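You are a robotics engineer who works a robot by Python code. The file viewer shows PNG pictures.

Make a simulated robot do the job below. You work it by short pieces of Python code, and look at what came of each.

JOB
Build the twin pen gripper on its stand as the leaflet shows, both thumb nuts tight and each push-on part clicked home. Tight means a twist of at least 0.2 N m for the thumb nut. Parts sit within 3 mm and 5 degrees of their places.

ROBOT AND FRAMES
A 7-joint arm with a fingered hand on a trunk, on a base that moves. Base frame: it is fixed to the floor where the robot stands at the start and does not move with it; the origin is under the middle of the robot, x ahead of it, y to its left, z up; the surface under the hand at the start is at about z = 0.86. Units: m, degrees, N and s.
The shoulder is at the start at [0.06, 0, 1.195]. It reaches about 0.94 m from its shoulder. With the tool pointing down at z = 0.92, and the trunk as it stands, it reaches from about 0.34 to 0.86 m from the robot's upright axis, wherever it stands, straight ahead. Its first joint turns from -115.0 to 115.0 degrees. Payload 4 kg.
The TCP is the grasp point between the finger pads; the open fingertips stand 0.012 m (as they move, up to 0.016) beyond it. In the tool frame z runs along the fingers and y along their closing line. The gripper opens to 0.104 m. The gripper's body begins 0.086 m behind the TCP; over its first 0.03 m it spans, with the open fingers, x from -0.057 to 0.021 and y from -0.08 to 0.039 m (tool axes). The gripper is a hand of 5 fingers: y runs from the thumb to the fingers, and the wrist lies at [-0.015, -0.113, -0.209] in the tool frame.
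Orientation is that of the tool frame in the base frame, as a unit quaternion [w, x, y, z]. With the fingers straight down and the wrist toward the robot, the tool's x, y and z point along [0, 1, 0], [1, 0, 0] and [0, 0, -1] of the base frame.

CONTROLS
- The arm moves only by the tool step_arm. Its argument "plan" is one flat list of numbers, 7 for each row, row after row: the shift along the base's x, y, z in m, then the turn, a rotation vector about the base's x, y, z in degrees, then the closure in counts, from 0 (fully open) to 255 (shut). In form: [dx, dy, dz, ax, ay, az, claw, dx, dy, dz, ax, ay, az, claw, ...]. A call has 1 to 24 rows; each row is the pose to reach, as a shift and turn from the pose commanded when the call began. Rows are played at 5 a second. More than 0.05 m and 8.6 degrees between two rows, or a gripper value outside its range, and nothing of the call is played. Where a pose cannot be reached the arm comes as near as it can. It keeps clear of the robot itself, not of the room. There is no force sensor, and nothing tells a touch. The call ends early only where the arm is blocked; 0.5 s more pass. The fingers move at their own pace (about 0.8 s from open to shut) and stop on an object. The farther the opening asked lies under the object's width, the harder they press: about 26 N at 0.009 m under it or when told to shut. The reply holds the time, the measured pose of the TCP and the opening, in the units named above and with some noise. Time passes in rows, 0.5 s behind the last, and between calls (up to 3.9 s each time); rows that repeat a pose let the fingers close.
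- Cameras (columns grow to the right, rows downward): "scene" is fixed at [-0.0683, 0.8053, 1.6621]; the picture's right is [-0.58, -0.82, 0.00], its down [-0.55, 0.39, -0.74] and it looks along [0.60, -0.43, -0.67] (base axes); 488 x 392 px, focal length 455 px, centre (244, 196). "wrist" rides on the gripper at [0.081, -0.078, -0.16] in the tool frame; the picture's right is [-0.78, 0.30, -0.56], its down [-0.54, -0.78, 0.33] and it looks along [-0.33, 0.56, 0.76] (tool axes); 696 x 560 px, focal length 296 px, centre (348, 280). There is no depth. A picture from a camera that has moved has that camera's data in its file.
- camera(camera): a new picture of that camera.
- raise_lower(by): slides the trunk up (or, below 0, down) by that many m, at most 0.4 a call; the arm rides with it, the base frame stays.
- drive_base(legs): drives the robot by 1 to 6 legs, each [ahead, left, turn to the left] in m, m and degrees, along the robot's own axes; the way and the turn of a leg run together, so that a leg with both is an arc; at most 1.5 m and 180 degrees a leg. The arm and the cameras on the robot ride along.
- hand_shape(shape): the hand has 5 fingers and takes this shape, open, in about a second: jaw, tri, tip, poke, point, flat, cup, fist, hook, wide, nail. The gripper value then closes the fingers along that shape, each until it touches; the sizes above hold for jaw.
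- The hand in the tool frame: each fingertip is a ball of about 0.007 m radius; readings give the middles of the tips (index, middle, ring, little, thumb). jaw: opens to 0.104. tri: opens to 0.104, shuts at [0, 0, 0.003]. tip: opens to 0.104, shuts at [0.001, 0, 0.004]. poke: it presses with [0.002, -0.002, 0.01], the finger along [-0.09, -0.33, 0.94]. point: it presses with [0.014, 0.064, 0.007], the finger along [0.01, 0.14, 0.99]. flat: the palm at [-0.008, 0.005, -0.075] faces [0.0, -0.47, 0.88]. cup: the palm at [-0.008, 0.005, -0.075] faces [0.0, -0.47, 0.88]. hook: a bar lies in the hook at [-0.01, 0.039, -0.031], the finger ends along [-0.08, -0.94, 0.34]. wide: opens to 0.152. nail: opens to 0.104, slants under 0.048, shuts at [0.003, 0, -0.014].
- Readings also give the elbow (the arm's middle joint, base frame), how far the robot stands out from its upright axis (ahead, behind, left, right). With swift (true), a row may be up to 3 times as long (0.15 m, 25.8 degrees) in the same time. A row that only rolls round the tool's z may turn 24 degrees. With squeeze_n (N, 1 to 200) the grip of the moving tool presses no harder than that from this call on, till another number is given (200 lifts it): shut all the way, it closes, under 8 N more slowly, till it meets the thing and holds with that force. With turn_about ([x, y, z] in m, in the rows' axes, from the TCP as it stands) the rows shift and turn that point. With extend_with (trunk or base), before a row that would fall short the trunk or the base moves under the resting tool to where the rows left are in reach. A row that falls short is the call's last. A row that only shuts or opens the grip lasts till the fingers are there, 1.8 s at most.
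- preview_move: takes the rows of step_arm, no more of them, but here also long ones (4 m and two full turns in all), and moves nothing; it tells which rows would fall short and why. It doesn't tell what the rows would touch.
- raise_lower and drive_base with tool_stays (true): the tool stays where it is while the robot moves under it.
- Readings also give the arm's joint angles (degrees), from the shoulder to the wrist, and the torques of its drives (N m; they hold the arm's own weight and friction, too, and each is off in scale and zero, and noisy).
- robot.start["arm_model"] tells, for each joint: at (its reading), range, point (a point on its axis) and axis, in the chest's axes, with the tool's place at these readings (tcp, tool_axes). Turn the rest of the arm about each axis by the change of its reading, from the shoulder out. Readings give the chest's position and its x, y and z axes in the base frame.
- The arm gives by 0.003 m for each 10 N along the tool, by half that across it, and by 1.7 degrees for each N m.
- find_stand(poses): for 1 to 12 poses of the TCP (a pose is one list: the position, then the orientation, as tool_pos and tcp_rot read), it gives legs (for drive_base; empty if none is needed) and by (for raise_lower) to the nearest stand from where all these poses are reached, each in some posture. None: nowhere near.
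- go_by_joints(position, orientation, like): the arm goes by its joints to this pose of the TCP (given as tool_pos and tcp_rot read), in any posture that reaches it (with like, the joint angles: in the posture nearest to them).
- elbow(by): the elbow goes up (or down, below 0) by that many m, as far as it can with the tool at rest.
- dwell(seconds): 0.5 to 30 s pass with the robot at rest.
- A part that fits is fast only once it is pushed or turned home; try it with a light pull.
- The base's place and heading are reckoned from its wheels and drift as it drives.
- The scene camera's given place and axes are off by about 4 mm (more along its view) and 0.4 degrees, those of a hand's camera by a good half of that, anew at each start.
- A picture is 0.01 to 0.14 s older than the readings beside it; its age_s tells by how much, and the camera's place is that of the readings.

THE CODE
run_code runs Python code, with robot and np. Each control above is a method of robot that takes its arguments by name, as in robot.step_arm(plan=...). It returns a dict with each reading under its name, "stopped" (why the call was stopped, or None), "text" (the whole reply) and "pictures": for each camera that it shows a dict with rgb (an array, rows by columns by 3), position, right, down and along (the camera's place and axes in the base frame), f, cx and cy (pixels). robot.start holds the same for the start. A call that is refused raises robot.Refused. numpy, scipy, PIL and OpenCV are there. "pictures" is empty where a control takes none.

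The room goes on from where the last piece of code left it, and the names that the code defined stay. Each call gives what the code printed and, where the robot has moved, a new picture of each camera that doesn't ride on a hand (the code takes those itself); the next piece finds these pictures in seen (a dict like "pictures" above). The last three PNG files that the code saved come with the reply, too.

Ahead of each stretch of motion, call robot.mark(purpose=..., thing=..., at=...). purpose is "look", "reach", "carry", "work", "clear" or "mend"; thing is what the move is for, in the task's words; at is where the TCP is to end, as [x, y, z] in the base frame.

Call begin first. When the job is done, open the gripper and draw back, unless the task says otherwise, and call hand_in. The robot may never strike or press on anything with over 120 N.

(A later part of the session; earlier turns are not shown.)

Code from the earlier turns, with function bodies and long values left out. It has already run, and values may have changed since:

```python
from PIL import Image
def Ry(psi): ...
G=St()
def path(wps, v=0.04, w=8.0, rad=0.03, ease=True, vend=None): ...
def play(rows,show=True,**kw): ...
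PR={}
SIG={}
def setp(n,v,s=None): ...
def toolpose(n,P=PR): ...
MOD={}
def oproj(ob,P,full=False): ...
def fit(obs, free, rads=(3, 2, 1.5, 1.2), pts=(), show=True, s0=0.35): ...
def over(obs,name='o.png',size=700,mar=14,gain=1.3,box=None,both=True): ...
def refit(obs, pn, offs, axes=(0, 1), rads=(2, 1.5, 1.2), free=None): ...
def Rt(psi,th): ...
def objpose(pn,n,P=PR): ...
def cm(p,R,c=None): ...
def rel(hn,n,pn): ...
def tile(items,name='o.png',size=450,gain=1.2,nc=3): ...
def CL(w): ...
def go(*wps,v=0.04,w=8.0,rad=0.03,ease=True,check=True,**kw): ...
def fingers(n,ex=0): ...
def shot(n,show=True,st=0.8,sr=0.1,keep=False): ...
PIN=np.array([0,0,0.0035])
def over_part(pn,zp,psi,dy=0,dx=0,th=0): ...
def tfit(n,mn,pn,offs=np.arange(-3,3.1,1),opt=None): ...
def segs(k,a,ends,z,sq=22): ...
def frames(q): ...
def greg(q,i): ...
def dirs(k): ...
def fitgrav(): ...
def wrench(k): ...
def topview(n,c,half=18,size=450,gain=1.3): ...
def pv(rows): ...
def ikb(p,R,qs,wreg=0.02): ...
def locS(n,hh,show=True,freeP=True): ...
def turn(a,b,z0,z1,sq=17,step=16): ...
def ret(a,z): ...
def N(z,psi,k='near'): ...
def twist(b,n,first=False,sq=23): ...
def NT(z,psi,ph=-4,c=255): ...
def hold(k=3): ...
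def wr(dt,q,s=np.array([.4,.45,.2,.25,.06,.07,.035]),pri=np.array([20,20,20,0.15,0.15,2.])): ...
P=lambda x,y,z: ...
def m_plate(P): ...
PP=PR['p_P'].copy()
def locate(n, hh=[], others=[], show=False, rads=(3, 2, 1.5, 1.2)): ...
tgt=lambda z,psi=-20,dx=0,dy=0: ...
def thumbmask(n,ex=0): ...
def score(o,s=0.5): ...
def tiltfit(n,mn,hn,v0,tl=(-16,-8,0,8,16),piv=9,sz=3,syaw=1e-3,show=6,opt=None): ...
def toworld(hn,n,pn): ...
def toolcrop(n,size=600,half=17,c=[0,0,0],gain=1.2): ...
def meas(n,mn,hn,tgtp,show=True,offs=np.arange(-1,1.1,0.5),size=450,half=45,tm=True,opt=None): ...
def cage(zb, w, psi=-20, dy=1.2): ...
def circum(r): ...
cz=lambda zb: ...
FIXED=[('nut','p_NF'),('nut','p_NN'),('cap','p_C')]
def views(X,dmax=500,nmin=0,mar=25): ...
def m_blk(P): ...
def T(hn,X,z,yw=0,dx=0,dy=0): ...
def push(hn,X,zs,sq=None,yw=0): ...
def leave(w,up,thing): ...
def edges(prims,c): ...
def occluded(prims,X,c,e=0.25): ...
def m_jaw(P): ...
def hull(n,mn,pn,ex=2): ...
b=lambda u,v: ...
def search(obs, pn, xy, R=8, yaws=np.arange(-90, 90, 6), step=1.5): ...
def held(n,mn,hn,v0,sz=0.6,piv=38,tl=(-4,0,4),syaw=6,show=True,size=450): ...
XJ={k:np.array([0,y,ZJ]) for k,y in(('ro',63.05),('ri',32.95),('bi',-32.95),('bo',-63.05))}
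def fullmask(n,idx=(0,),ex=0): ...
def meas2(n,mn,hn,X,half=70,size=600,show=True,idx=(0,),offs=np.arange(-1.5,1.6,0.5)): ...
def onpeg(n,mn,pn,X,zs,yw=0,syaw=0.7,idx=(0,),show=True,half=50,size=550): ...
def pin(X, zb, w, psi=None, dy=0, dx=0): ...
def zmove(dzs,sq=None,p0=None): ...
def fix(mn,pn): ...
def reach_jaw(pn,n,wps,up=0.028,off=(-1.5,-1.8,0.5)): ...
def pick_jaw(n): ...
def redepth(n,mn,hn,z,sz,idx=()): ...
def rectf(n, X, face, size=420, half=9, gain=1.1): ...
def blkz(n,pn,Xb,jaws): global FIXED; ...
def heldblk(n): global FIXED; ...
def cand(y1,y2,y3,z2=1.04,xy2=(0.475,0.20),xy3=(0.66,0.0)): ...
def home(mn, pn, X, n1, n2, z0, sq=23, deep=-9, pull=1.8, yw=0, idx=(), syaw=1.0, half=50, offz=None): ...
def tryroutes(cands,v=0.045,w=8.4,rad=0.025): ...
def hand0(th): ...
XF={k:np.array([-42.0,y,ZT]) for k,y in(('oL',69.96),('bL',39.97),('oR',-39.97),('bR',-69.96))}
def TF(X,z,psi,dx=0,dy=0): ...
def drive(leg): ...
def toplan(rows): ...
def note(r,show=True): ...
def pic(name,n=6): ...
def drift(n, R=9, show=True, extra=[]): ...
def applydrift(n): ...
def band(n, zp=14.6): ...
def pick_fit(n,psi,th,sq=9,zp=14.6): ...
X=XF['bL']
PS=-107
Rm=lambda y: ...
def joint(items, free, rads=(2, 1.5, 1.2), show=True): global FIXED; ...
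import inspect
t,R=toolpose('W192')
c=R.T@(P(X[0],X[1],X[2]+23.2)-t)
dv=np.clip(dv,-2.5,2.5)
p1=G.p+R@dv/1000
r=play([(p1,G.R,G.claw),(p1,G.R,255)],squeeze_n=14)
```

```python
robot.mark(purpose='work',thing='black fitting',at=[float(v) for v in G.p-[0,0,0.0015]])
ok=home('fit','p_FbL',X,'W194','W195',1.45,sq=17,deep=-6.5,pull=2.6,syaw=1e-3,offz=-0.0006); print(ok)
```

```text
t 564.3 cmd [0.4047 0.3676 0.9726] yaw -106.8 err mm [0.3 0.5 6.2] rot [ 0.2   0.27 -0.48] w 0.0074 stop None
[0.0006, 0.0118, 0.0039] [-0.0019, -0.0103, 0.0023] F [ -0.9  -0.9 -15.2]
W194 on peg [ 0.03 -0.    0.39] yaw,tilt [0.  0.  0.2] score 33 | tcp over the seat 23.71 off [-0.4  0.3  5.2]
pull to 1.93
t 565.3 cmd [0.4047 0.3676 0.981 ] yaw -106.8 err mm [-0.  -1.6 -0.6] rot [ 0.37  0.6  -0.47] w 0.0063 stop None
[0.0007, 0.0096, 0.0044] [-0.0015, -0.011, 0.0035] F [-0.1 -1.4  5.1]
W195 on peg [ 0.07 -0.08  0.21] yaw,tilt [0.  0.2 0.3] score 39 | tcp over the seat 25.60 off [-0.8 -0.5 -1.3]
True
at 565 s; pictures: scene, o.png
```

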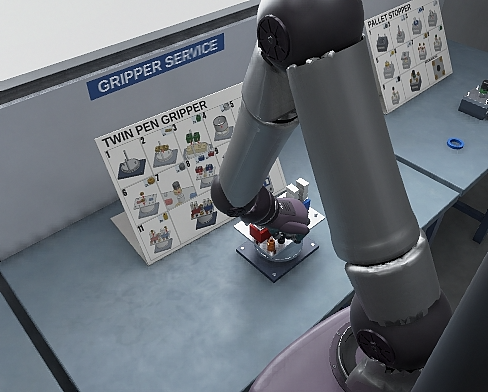

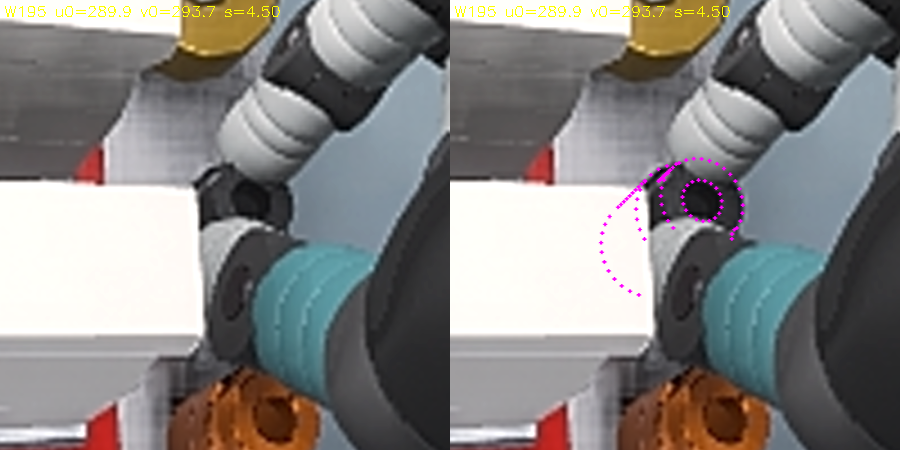

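```python
fix('fit','p_FbL')
robot.mark(purpose='clear',thing='black fitting',at=[float(G.p[0]),float(G.p[1]),1.055])
p0=G.p+[0,0,-0.0008]; play([(p0,G.R,CL(18))],show=False)
G.off=np.array([-0.0005,-0.0003,0.0]); 
Xj=XJ['ri']; hv=pin(Xj,39.5+17,36); print(hv[0])
pu=np.array([p0[0]-0.004,p0[1],1.045])
mid=cm(np.array([0.425,0.366,1.068]),Rt(-70,-6),CL(30))
robot.mark(purpose='mend',thing='inner jaw on the red block',at=[float(v) for v in hv[0]])
r=tryroutes([[(p0+[0,0,0.012],G.R,CL(18)),(pu,G.R,CL(20)),mid,(hv[0]+[0,0,0.012],Ry(-10),CL(36)),hv]],v=0.035,w=8.4,rad=0.012)
shot('W196',keep=True); print(r['joint angles'])
d=onpeg('W196','fit','p_t',X,(-1,4),syaw=1e-3,idx=(),show=False)
Image.fromarray(G.pics['W196']['rgb']).resize((1392,1120),Image.BICUBIC).save('w.png')
```

```text
[0.4483 0.3656 1.0473]
t 571.8 cmd [0.4483 0.3656 1.0473] yaw 7.8 err mm [ 0.4 -1.7  0.8] rot [-0.41  0.22 -0.47] w 0.0342 stop None
W196 tcp [ 448.23  364.51 1047.24] off [-0.09 -1.1  -0.07] [-0.36  0.35 -0.41]
[82.1, 28.7, 64.8, 127.8, -41.8, 8.5, 4.0]
W196 on peg [-0.07 -0.01  0.67] yaw,tilt [ 0.   0.1 -0. ] score 83 | tcp over the seat 93.29 off [ 0.3 -1.   0.1]
at 572 s; pictures: scene, w.png
```

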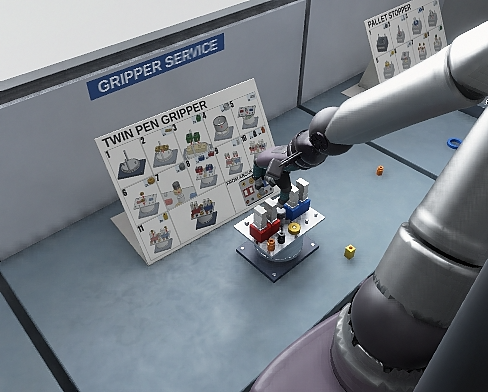

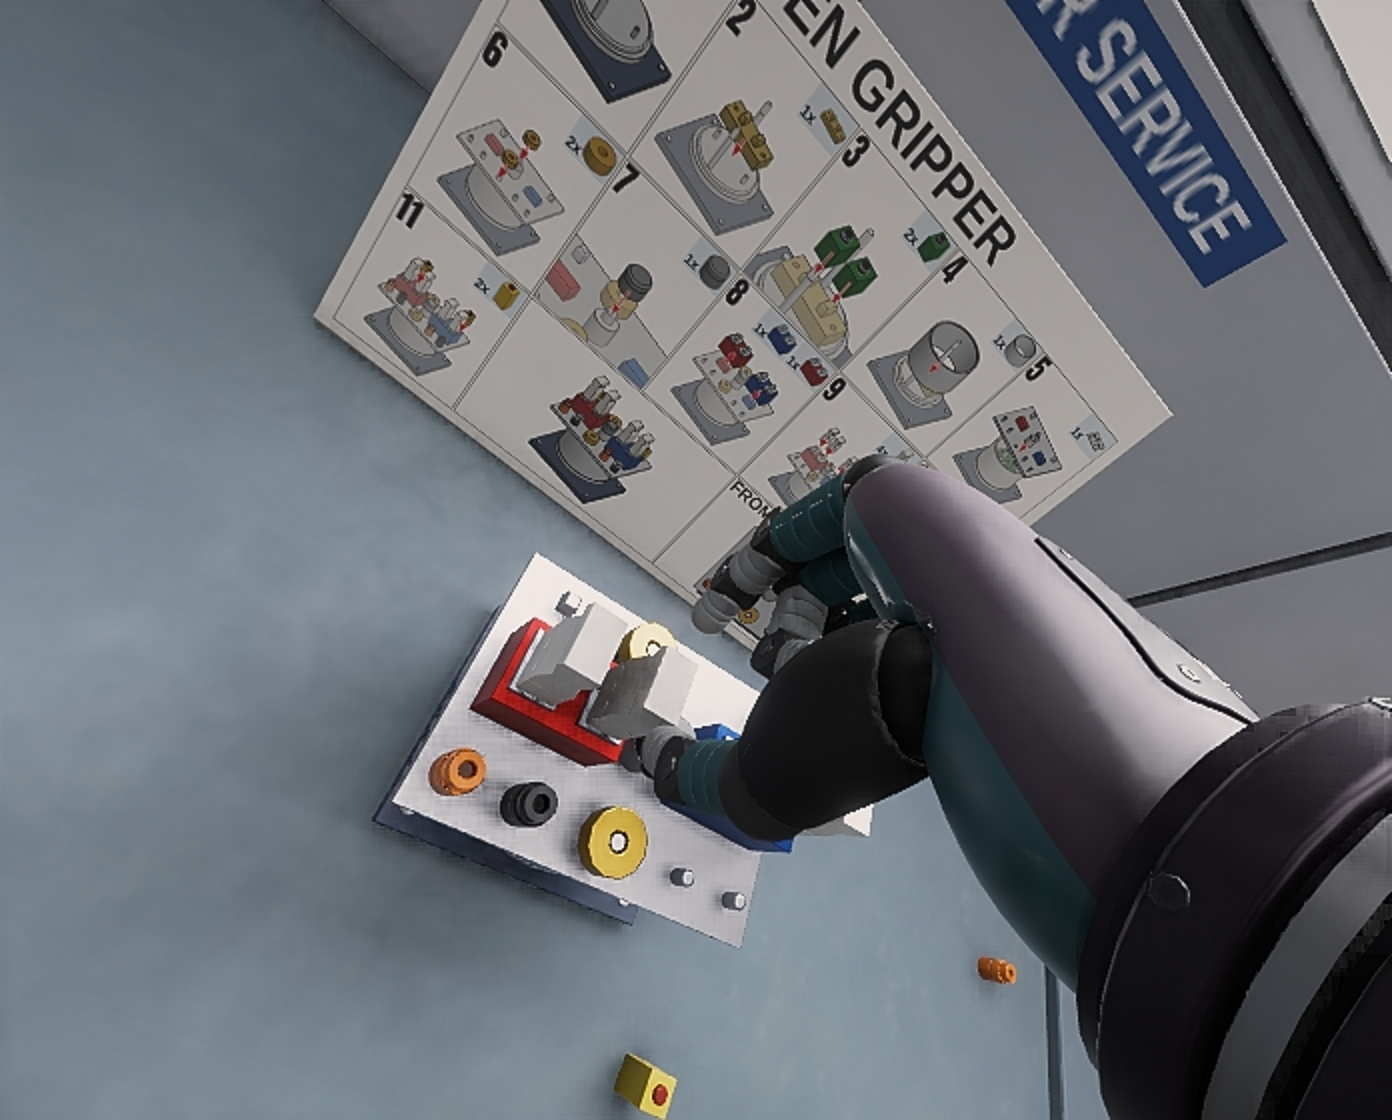

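```python
def chk(n,mn,pn,Xs,yw=0,syaw=0.7,idx=(),zs=(-1,4),show=False,half=50):
    global FIXED
    F0=FIXED; FIXED=[f for f in F0 if f[1]!=pn]
    try: d=onpeg(n,mn,'p_t',Xs,zs,yw=yw,syaw=syaw,idx=idx,show=show,half=half)
    finally: FIXED=F0
    return d
chk('W196','fit','p_FoL',XF['oL'],syaw=1e-3); chk('W196','fit','p_FbL',XF['bL'],syaw=1e-3)
for k in('ro','ri'): print(k,(PR['p_'+k][3]-PP[3]).round(1)); chk('W196','jaw','p_'+k,XJ[k],yw=PR['p_'+k][3]-PP[3],show=(k=='ri'),half=55)
```

```text
W196 on peg [-0.02 -0.05  0.09] yaw,tilt [0.  0.1 0.3] score 87 | tcp over the seat 93.21 off [ 0.4 -1.  -0. ]
W196 on peg [-0.07 -0.01  0.66] yaw,tilt [ 0.   0.1 -0. ] score 83 | tcp over the seat 93.28 off [ 0.3 -1.   0.1]
ro -1.0
W196 on peg [-0.11 -0.11  0.09] yaw,tilt [-1.6  0.3  0.6] score 118 | tcp over the seat 60.04 off [ 0.4 -1.   0. ]
ri -1.9
W196 on peg [ 0.03 -0.09  1.39] yaw,tilt [-2.   0.2  0.3] score 92 | tcp over the seat 59.88 off [ 0.4 -1.  -0.1]
at 572 s; pictures: o.png
```

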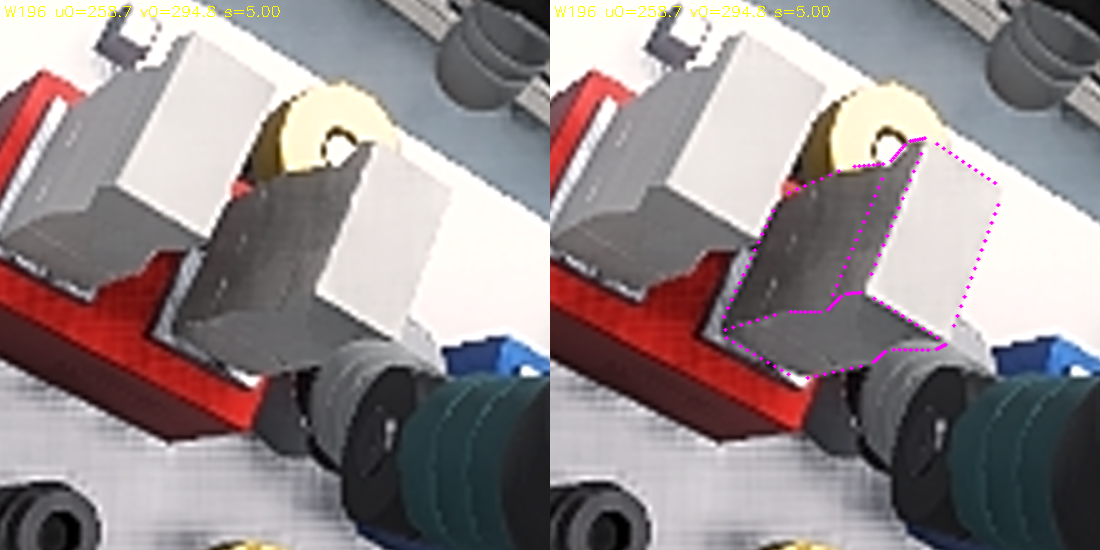

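```python
tile([('W196',P(*XF['oL'])+[0,0,10],18),('W196',P(*XF['bL'])+[0,0,10],18)],size=650,gain=1.3,name='t.png')
chk('W196','fit','p_FbL',XF['bL'],syaw=1e-3,show=True,half=24)
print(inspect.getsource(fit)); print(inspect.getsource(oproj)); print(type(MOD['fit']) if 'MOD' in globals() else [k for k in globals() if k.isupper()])
```

```text
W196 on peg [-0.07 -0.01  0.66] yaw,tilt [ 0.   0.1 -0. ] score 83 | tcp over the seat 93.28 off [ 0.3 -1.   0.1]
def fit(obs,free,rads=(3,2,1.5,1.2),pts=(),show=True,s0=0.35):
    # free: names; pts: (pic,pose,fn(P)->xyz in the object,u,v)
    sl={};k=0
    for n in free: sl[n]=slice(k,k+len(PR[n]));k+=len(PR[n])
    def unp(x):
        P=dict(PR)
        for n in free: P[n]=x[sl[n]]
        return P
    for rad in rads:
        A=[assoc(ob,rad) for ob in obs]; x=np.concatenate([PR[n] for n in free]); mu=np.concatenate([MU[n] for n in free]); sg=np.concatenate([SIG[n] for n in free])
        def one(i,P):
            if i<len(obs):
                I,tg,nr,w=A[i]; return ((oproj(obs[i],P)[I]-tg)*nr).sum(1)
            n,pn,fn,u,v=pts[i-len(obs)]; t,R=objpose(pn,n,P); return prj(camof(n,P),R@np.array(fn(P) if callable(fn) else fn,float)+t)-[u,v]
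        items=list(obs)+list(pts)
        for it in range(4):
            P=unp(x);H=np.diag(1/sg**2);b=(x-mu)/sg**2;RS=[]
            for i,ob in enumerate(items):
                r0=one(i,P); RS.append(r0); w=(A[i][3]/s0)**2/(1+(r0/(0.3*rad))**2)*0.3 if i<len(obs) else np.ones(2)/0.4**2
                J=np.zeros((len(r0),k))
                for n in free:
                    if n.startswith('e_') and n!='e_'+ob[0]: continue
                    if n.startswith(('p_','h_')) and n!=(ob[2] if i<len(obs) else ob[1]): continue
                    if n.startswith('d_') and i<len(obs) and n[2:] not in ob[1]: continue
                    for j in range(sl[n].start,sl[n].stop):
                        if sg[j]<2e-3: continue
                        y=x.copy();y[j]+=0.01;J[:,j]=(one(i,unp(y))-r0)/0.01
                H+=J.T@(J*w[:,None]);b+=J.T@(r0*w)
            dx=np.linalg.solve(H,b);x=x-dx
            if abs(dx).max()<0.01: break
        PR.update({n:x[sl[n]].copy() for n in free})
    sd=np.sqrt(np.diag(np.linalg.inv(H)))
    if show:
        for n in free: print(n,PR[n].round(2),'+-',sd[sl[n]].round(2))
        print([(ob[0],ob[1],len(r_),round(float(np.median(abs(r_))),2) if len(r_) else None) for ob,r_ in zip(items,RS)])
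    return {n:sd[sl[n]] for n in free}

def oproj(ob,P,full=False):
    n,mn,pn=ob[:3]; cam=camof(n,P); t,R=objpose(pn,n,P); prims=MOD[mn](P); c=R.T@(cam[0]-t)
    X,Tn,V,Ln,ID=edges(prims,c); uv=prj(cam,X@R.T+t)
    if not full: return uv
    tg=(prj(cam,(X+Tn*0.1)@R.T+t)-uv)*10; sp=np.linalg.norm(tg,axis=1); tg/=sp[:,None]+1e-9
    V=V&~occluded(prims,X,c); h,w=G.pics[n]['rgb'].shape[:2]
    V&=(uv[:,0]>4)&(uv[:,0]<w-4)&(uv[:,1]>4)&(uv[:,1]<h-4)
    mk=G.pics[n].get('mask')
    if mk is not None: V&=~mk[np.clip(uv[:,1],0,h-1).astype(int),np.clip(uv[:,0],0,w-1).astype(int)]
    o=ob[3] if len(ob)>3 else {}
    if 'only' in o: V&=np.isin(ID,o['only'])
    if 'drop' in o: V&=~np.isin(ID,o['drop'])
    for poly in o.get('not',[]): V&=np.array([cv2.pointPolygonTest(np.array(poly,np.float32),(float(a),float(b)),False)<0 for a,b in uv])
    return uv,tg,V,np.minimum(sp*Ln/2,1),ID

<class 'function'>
at 572 s; pictures: t.png, o.png
```

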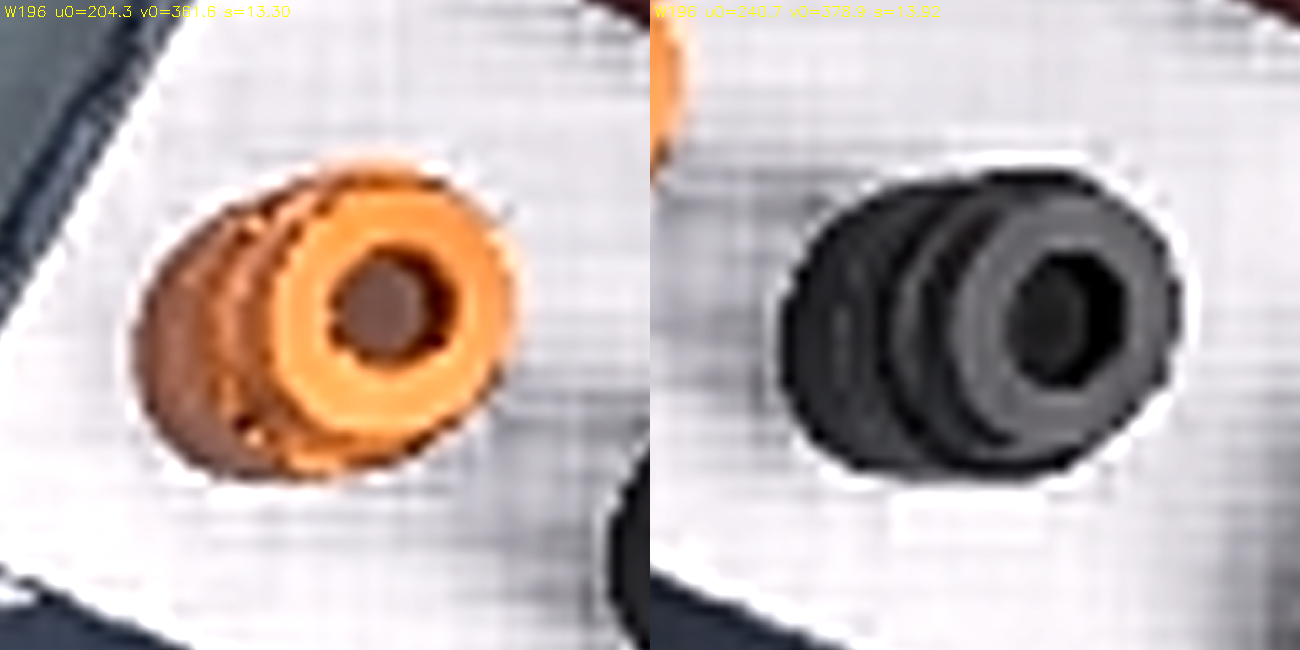

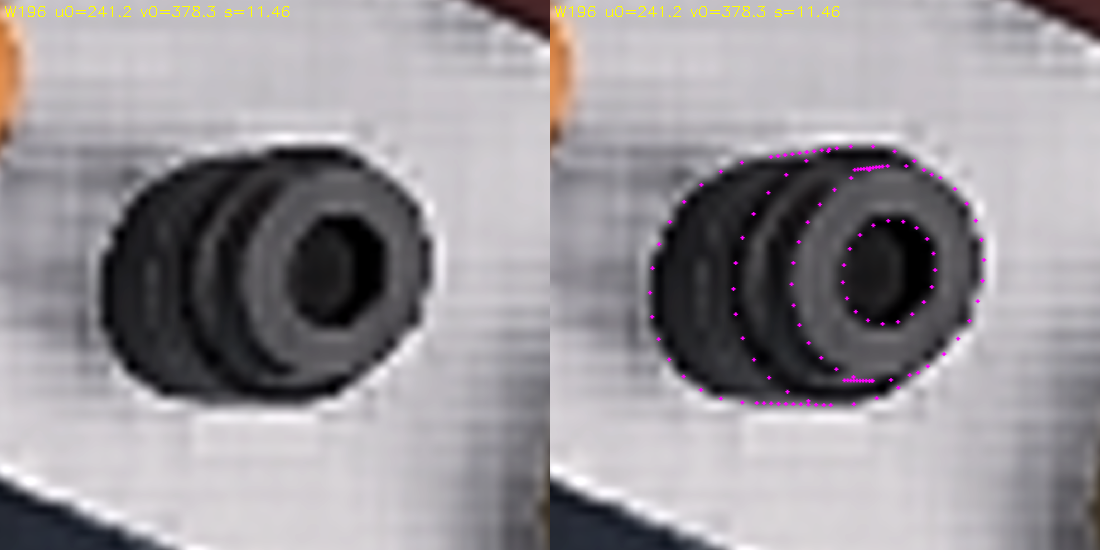

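```python
try: print(MOD['jaw'](PR))
except Exception as e: print(e)
try: print(MOD['yel'](PR))
except Exception as e: print(e)
print(PIN, PR['p_ri'], PR.get('h_j'))
```

```text
[('ext', np.float64(24.16579388511071), [(np.float64(7.79024322766923), 0), (np.float64(7.79024322766923), np.float64(22.656250773854293)), (np.float64(5.436472761291232), np.float64(30.666604831697448)), (np.float64(7.85397714124045), np.float64(39.53965123027752)), (np.float64(7.077186935415813), np.float64(43.72685832456834))], (2, 4))]
[('box', 0, 0, 0, np.float64(27.06042274472932), np.float64(15.986046158799594), np.float64(15.913538907164954)), ('circ', 0, 0, np.float64(28.06042274472932), np.float64(3.804070072864678), {'n': 0.5})]
[0.     0.     0.0035] [447.5892 365.1241 989.4771   5.371   -0.1877   0.4522] [  0.2314  -1.4658 -42.9427  -1.4436  -0.957   -0.9009]
at 572 s; pictures: none, as the robot has not moved
```

```python
G.off=np.array([0.0004,-0.001,0.0]); t,R=toolpose('W196'); G.offR=R@G.pics['W196']['cR'].T
Xj=XJ['ri']; psj=PP[3]-1.0
tg=pin(Xj,39.5+0.6,33,psj)
robot.mark(purpose='mend',thing='inner jaw on the red block',at=[float(v) for v in tg[0]])
r=go(tg,v=0.012); r=play([(G.p,G.R,255)],squeeze_n=16); print(r['fingertips'][0],r['fingertips'][4],wrench(-1)[0][:3].round(1))
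shot('W197',keep=True,show=False); d=chk('W197','jaw','p_ri',Xj,yw=-1.5,show=True,half=60)
```

```text
t 572.9 cmd [0.4474 0.3663 1.0309] yaw 6.8 err mm [-0.4 -1.5 -1. ] rot [-0.23  0.28 -0.45] w 0.0316 stop None
t 574.3 cmd [0.4474 0.3663 1.0309] yaw 6.8 err mm [-0.2 -1.1 -0.6] rot [-0.23  0.28 -0.45] w 0.018 stop None
[0.0011, 0.0162, 0.0041] [0.0001, -0.0175, 0.0022] [-0.7  0.5  0.4]
W197 on peg [-0.16 -0.23  2.33] yaw,tilt [-0.8  0.5 -0.8] score 70 | tcp over the seat 43.30 off [-0.6 -0.6 -0.3]
at 574 s; pictures: scene, o.png
```

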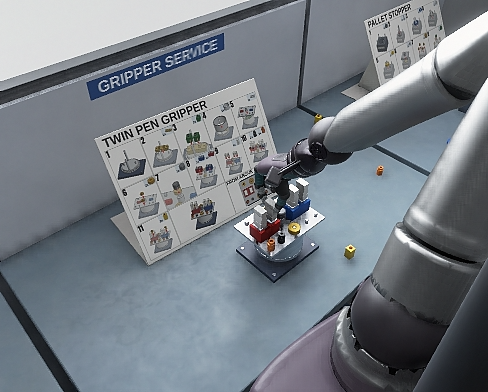

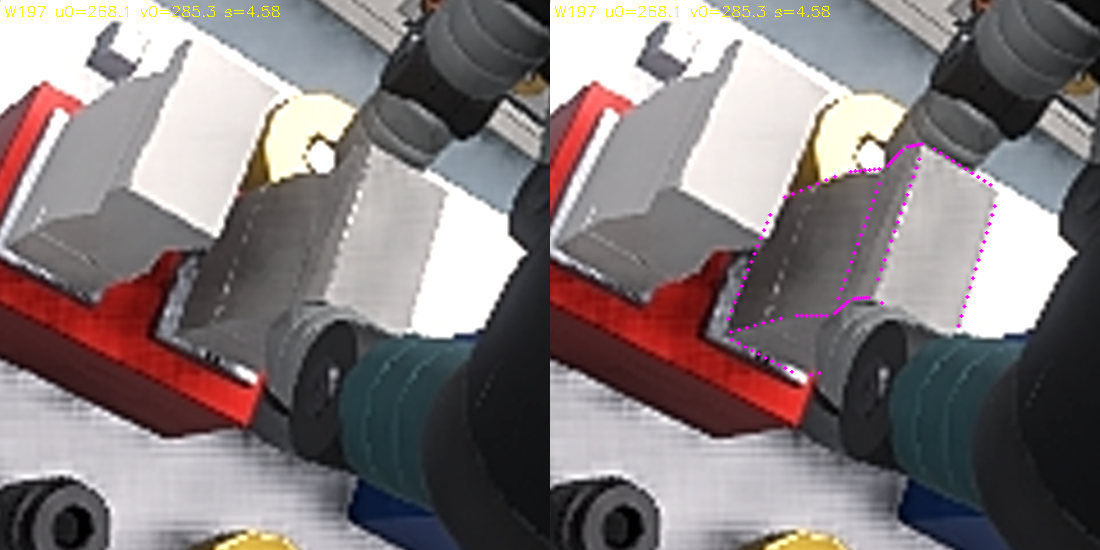

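```python
t,R=toolpose('W197'); tj,Rj=objpose('p_t','W197')
pj0=G.p.copy()
robot.mark(purpose='mend',thing='inner jaw on the red block',at=[float(v) for v in G.p+[0,0,0.0085]])
r=zmove((3,6,8.5))
shot('W198',keep=True,show=False)
F0=FIXED; FIXED=[f for f in F0 if f[1]!='p_ri']
try:
    fingers('W198'); setp('p_t',[*P(Xj[0],Xj[1],Xj[2]+10.8),PP[3]-1,0,0],[1.5,1.5,0.7,1.5,1.5,1.5]); locate('W198',hull('W198','jaw','p_t',6)); fullmask('W198',()); o=('W198','jaw','p_t'); refit([o],'p_t',np.arange(-1.5,1.6,0.5)); print((rel('p_t','W198','p_P')-Xj).round(2), (toolpose('W198')[0]-G.p*1000).round(2)); over([o],size=500,gain=1.1)
finally: FIXED=F0
```

```text
t 575.6 cmd [0.4474 0.3663 1.0394] yaw 6.8 err mm [-0.  -0.9 -1.4] rot [-0.23  0.28 -0.45] w 0.0178 stop None
[0.0011, 0.0162, 0.0041] [0.0001, -0.0175, 0.0022] F [-0.5  0.4  0.2]
p_t [448.06 365.29 998.     7.2    0.86  -1.34] +- [0.29 0.24 0.56 0.5  0.25 0.36]
[('W198', 'jaw', 132, 0.16)]
in p_P [ 0.21 32.89 50.49] yaw -0.1 tilt [ 0.7 -1.4]
[ 0.21 -0.06 10.7 ] [-0.38 -0.69 -0.53]
at 576 s; pictures: scene, o.png
```

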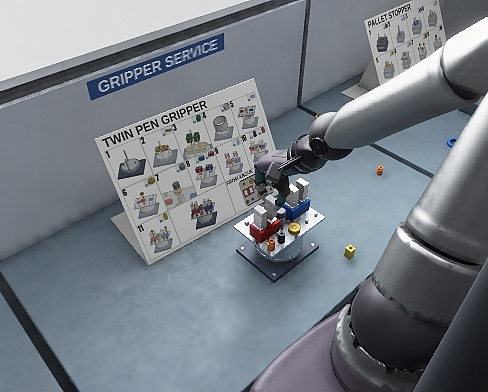

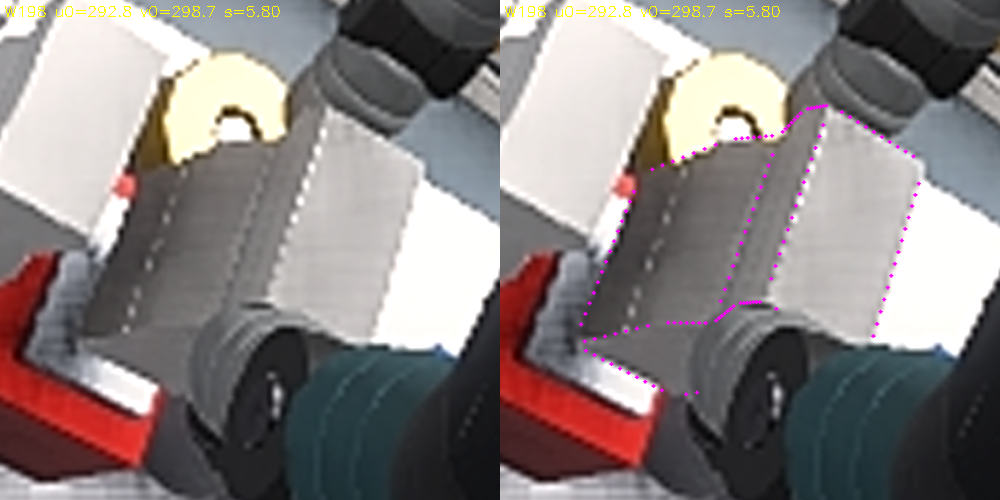

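```python
FIXED=[f for f in FIXED if f[1]!='p_ri']
robot.mark(purpose='work',thing='inner jaw on the red block',at=[float(v) for v in G.p-[0,0,0.0107]])
ok=home('jaw','p_ri',Xj,'W199','W200',10.7,sq=23,deep=-9,pull=1.3,yw=-1,offz=-0.0003,half=60); print(ok)
```

```text
t 577.1 cmd [0.4474 0.3663 1.0197] yaw 6.8 err mm [ 0.7 -1.3  7.3] rot [-0.37 -0.05 -0.61] w 0.0185 stop None
[0.0011, 0.0151, 0.0038] [0.001, -0.0173, 0.0017] F [  1.3   0.9 -20.5]
W199 on peg [-0.08 -0.13  0.54] yaw,tilt [-1.8 -0.2  0.2] score 77 | tcp over the seat 38.23 off [ 0.8 -0.9  5.8]
pull to -1.57
t 578.1 cmd [0.4474 0.3663 1.0271] yaw 6.8 err mm [ 0.5 -1.1  0.4] rot [-0.3   0.2  -0.77] w 0.018 stop None
[0.0005, 0.0159, 0.0042] [0.001, -0.0173, 0.0017] F [-1.6  1.4 -2.5]
W200 on peg [-0.06 -0.09  0.62] yaw,tilt [-1.8 -0.2  0.1] score 75 | tcp over the seat 39.83 off [ 0.5 -0.8  0. ]
True
at 578 s; pictures: scene, o.png
```

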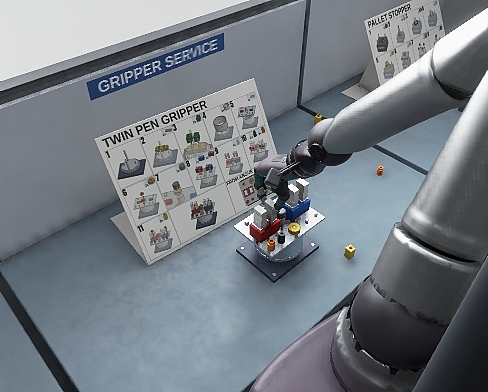

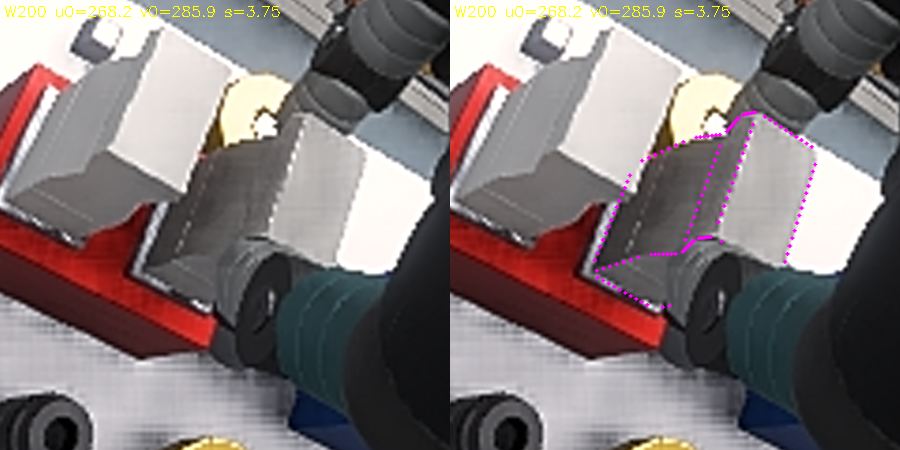

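```python
r=zmove((1.7,)); shot('W201',keep=True,show=False); d=onpeg('W201','jaw','p_ri',Xj,(-1,5),yw=-1.5,syaw=1.0,idx=(),show=False)
chk('W201','jaw','p_ro',XJ['ro'],yw=-1.3)
```

```text
t 578.4 cmd [0.4474 0.3663 1.0288] yaw 6.8 err mm [ 0.5 -1.2 -1.1] rot [-0.22  0.28 -0.77] w 0.0179 stop None
[0.0005, 0.0159, 0.0042] [0.001, -0.0173, 0.0017] F [-3.   1.5  0.1]
W201 on peg [-0.22 -0.16  0.18] yaw,tilt [-2.1 -0.1  0.6] score 80 | tcp over the seat 39.98 off [ 0.4 -0.8 -1.6]
W201 on peg [-0.02  0.08  1.3 ] yaw,tilt [-1.5 -0.1  0.1] score 113 | tcp over the seat 40.00 off [ 0.5 -0.7 -1.5]
at 578 s; pictures: scene
```

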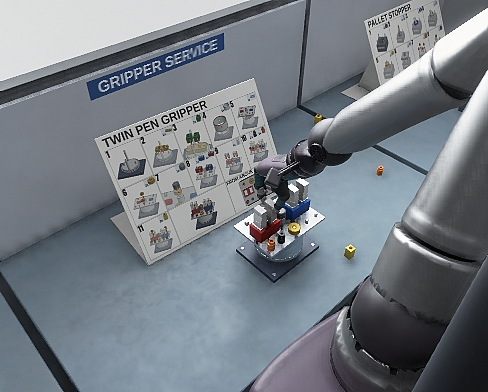

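```python
robot.mark(purpose='clear',thing='inner jaw on the red block',at=[float(v) for v in G.p+[0,0,0.02]])
p0=G.p+[0,0,-0.002]; play([(p0,G.R,255),(p0,G.R,CL(33))],show=False)
r=go((p0+[0,0,0.0205],G.R,CL(33)),v=0.015)
shot('W202',keep=True,show=False); fix('jaw','p_ri')
for n in('W196','W197','W199','W200','W201','W202'):
    print('ro',end=' '); chk(n,'jaw','p_ro',XJ['ro'],yw=-1.3,show=False)
print('ri',end=' '); chk('W202','jaw','p_ri',XJ['ri'],yw=-1.8)
chk('W202','fit','p_FoL',XF['oL'],syaw=1e-3); chk('W202','fit','p_FbL',XF['bL'],syaw=1e-3)
tile([('W196',P(0,48,XJ['ro'][2]+15),40),('W202',P(0,48,XJ['ro'][2]+15),40)],size=700,gain=1.0,name='t.png')
```

```text
t 581.1 cmd [0.4474 0.3663 1.0473] yaw 6.8 err mm [-1.  -0.4 -0.3] rot [-0.31  0.36 -0.61] w 0.034 stop None
ro W196 on peg [-0.11 -0.12 -0.49] yaw,tilt [-1.7  0.2  0.6] score 119 | tcp over the seat 59.48 off [ 0.4 -0.8 -0.5]
ro W197 on peg [-0.09 -0.12  0.03] yaw,tilt [-1.7  0.3  0.6] score 121 | tcp over the seat 43.20 off [-0.5 -0.6 -0.4]
ro W199 on peg [-0.05 -0.1   0.52] yaw,tilt [-1.6  0.1  0.4] score 115 | tcp over the seat 38.24 off [ 0.8 -0.9  5.8]
ro W200 on peg [-0.01  0.03  1.09] yaw,tilt [-1.5 -0.   0.2] score 111 | tcp over the seat 39.87 off [ 0.6 -0.8  0. ]
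ro W201 on peg [0.   0.09 1.54] yaw,tilt [-1.4 -0.1 -0.1] score 113 | tcp over the seat 40.02 off [ 0.5 -0.8 -1.5]
ro W202 on peg [-0.12 -0.16 -0.11] yaw,tilt [-1.5  0.1  0.6] score 117 | tcp over the seat 59.49 off [-0.1 -0.5 -0.5]
ri W202 on peg [-0.07 -0.14  0.31] yaw,tilt [-2.2  0.1  0.5] score 90 | tcp over the seat 59.62 off [-0.1 -0.5 -0.4]
W202 on peg [-0.1  -0.    0.38] yaw,tilt [ 0.  -0.1  0.2] score 85 | tcp over the seat 92.81 off [-0.2 -0.5 -0.4]
W202 on peg [-0.11 -0.05  0.21] yaw,tilt [0.  0.1 0. ] score 82 | tcp over the seat 92.84 off [-0.2 -0.5 -0.4]
at 581 s; pictures: scene, t.png
```

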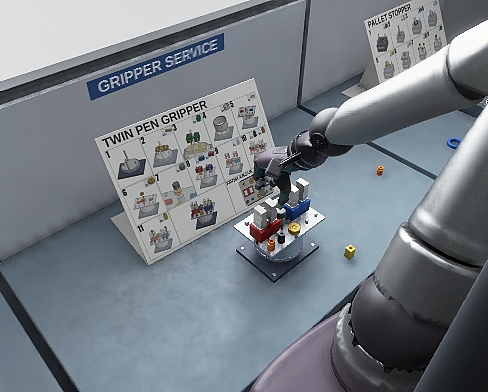

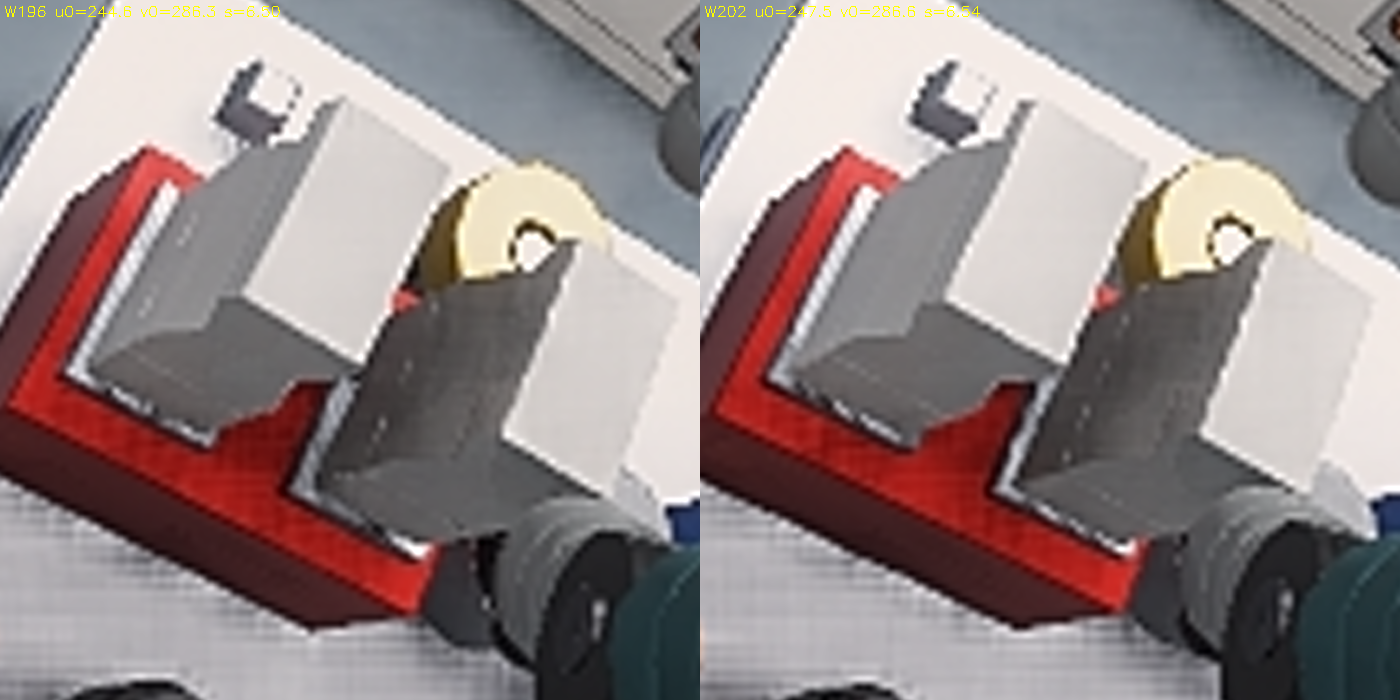

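```python
rel('p_NN',None,'p_P'); rel('p_NF',None,'p_P'); print(MOD['nut'](PR)); print(MOD['fit'](PR)); print(PR['p_oR'],PR['p_bR'],SIG['p_oR'],PR['p_y1'],PR['tab'])
for nm,ps in(('p_oR',-60),('p_bR',-60)):
    pg,Rg=over_part(nm,14.6+25,ps,0,0,0)
    rows=path([(G.p+[0.0,-0.03,0.025],Ry(0),CL(29)),(np.array([0.46,0.2,1.07]),Ry(-25),CL(29)),(pg+[0,0,0.04],Rg,CL(29)),(pg,Rg,CL(29))],0.045,8.4,0.025)
    print(nm,len(rows),robot.preview_move(plan=toplan(rows if len(rows)<=24 else rows[::-1][::2][::-1]))['text'][:400])
```

```text
in p_P [-41.24  -0.27   6.54] yaw -7.3 tilt [-0.   0.1]
in p_P [39.51 15.46  6.84] yaw -7.3 tilt [0.  0.1]
[('cyl', 0, 0, np.float64(4.35054223691697), np.float64(14.72100988900169), np.float64(13.213324565344417)), ('circ', 0, 0, np.float64(14.72100988900169), np.float64(4.229169475487233), {'n': 0.6})]
[('cyl', 0, 0, 0, np.float64(17.007942706624203), np.float64(7.866829022558544)), ('cyl', 0, 0, np.float64(17.007942706624203), np.float64(23.598558829032275), np.float64(6.386253839245839), {'skip': 'b'}), ('circ', 0, 0, np.float64(23.598558829032275), np.float64(3.072295133283786), {'n': 0.6})]
[507.7007 -71.0789   0.    ] [643.9953  21.0349   0.    ] [4.    4.    0.001] [342.8943 210.0949   2.0209] [859.6901]
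p_oR 13 every row is in reach
fingertips at the last pose, as now bent (base frame): [[0.519, -0.095, 0.898], [0.498, -0.075, 0.951], [0.483, -0.081, 0.959], [0.472, -0.084, 0.965], [0.495, -0.053, 0.9]]
p_bR 13 every row is in reach
fingertips at the last pose, as now bent (base frame): [[0.655, -0.003, 0.898], [0.634, 0.017, 0.951], [0.619, 0.012, 0.959], [0.608, 0.008, 0.965], [0.631, 0.04, 0.9]]
at 581 s; pictures: scene
```

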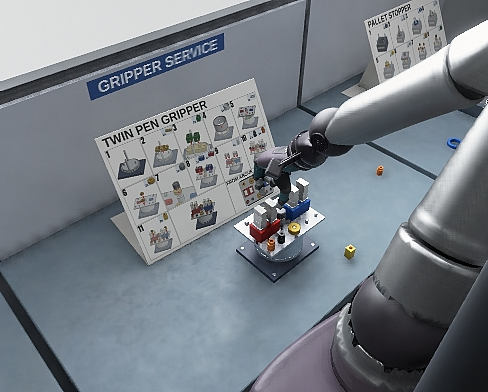

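```python
G.off=np.array([0,-0.0006,-0.0003])
pg,Rg=over_part('p_oR',14.6+25,-60,0,0,0); hv=cm(pg,Rg,CL(29))
robot.mark(purpose='reach',thing='orange fitting',at=[float(v) for v in over_part('p_oR',14.6,-60,0,0,0)[0]])
r=tryroutes([[(G.p+[0.0,-0.012,0.022],Ry(4),CL(33)),(np.array([0.465,0.2,1.07]),Ry(-20),CL(29)),(hv[0]+[0,0.004,0.045],Ry(-57),CL(29)),hv]],v=0.045,w=8.4,rad=0.03)
shot('W203'); o=tfit('W203','fit','p_oR',offs=np.arange(-7,7.1,1)); over([o],size=450,gain=1.3); print(r['joint angles'])
```

```text
t 584.2 cmd [ 0.5077 -0.0705  0.9031] yaw -59.5 err mm [-0.3 -0.5 -0.1] rot [ 0.21  0.62 -0.37] w 0.0316 stop None
W203 tcp [506.82 -70.88 902.14] off [-0.88 -0.4  -0.95] [ 0.36  0.72 -0.29]
p_t [508.38 -69.89   0.  ] +- [0.08 0.09 0.  ]
[('W203', 'fit', 123, 0.17)]
[54.3, 65.7, 7.4, 64.6, -38.8, 16.6, 40.2]
at 584 s; pictures: scene, o.png
```

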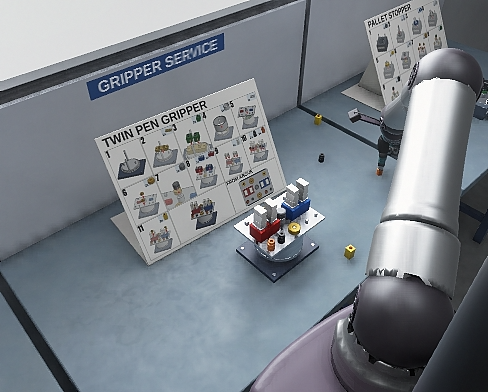

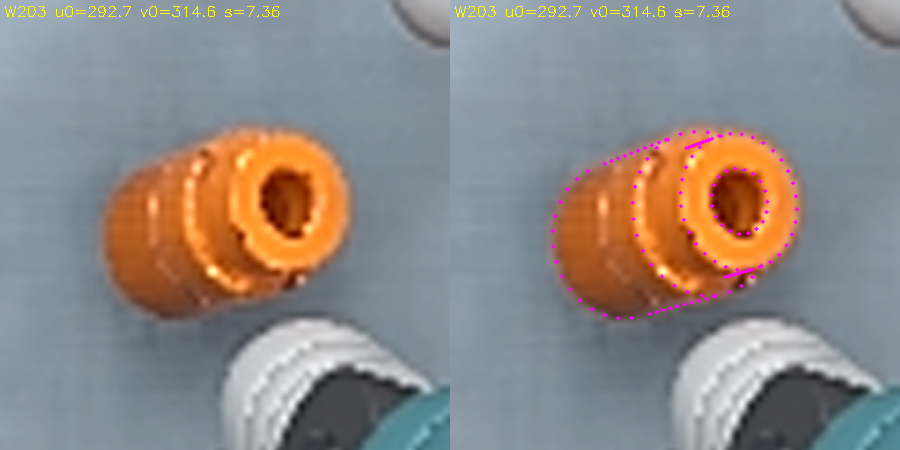

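```python
o=pick_fit('W204',-60,0,sq=9,zp=14.8)
Image.fromarray(G.pics['W204']['rgb']).resize((1392,1120),Image.BICUBIC).save('w.png')
```

```text
t 585.9 cmd [ 0.5093 -0.0695  0.8789] yaw -59.7 err mm [-2.  -2.8 -1.4] rot [ 0.05  0.73 -0.3 ] w 0.0236 stop None
p_t [506.72 -70.3    0.  ] +- [0.08 0.09 0.  ]
[('W204a', 'fit', 125, 0.26)]
band in the tool frame [-0.74  0.39  3.08] [ 0.1 18.8  4. ] [  0.1 -19.8   3.1]
t 587.5 cmd [ 0.509  -0.071   0.8793] yaw -59.7 err mm [ 0.  -0.8 -1.4] rot [ 0.05  0.73 -0.3 ] w 0.0117 stop None
[0.0009, 0.0101, 0.0039] [-0.0001, -0.0156, 0.0028] [-0.1 -0.1 -0.6]
h_f [ -1.09  -0.41 -18.1    0.    -0.43   0.69] +- [0.32 0.25 0.38 0.   0.56 0.72]
[('W204', 'fit', 108, 0.2)]
at the pinch [-0.92 -0.3  -3.3 ] score 76
at 588 s; pictures: scene, o.png, w.png
```

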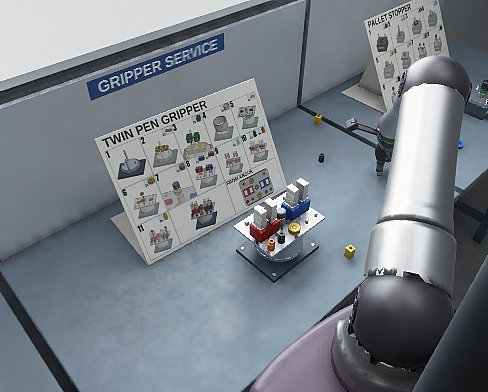

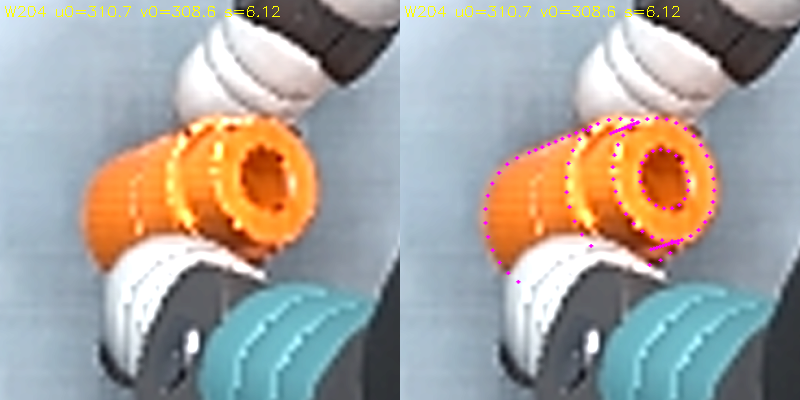

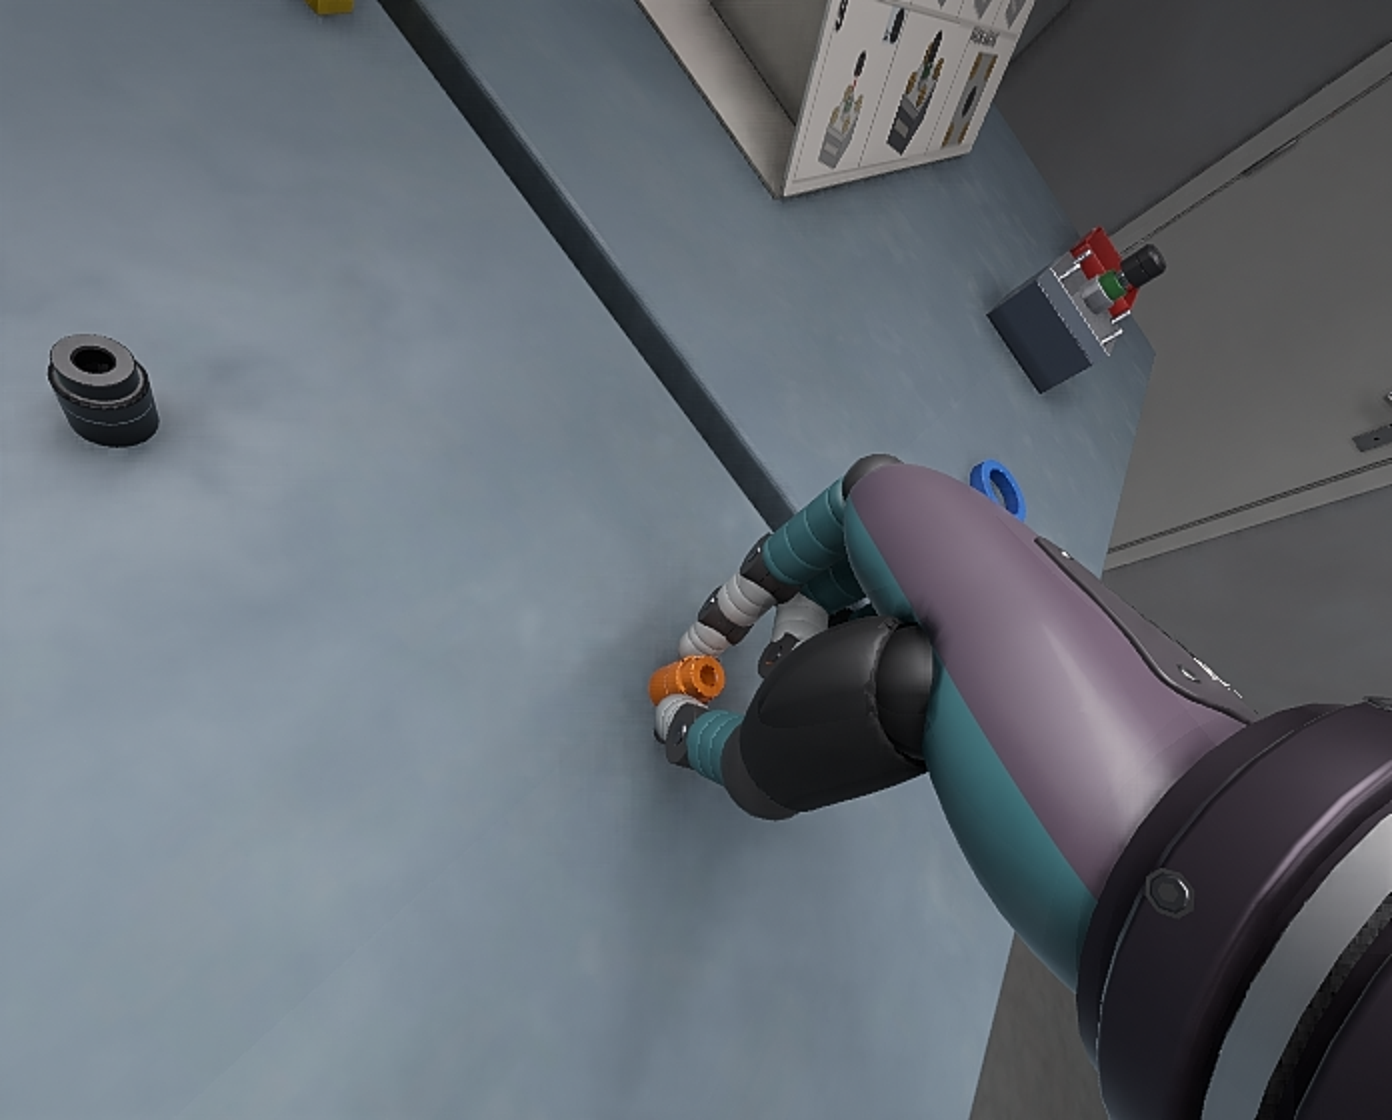

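```python
print(G.pics['W204']['r']['fingertips'],G.pics['W204']['r']['width'])
X=XF['oR']; PS=-85; G.off=np.array([-0.0003,-0.0007,0.0])
tg=TF(X,13.5,PS)
robot.mark(purpose='carry',thing='orange fitting',at=[float(v) for v in TF(X,0,PS)[0]])
r=tryroutes([[(G.p+[0,0,0.03],G.R,255),(np.array([0.47,0.02,0.99]),Ry(-66),255),TF(X,48,PS+3,-20,-55),TF(X,30,PS,-3,-2),tg]],v=0.042,w=8,rad=0.03)
print(r['joint angles'],r['fingertips'][0],r['fingertips'][4])
d=meas2('W205','fit','h_f',X,idx=(),offs=np.arange(-2,2.1,0.5))
```

```text
[[0.0009, 0.0101, 0.0039], [-0.0088, -0.0025, -0.0537], [-0.0252, -0.0072, -0.0607], [-0.0359, -0.0075, -0.0672], [-0.0001, -0.0156, 0.0028]] 0.0117
t 591.2 cmd [0.4161 0.2875 0.9857] yaw -84.8 err mm [ 2.5 -1.2  0.3] rot [ 0.08  0.52 -0.39] w 0.0112 stop None
[-24.4, 36.4, -42.6, 123.5, -37.8, 20.8, 110.0] [0.0009, 0.0101, 0.0039] [-0.0002, -0.0151, 0.0018]
h_f [ -1.36   0.28 -18.09   0.    -0.59   1.72] score 79
off [ 1.56 -1.58  0.18] [ 0.01  0.44 -0.27]
in p_P [-39.48 -40.91  20.27] yaw -92.3 tilt [ 0.8 -0.2]
from the seat [ 2.52 -0.94 13.68] F [ 1.7 -1.  -3.1]
at 591 s; pictures: scene, o.png
```

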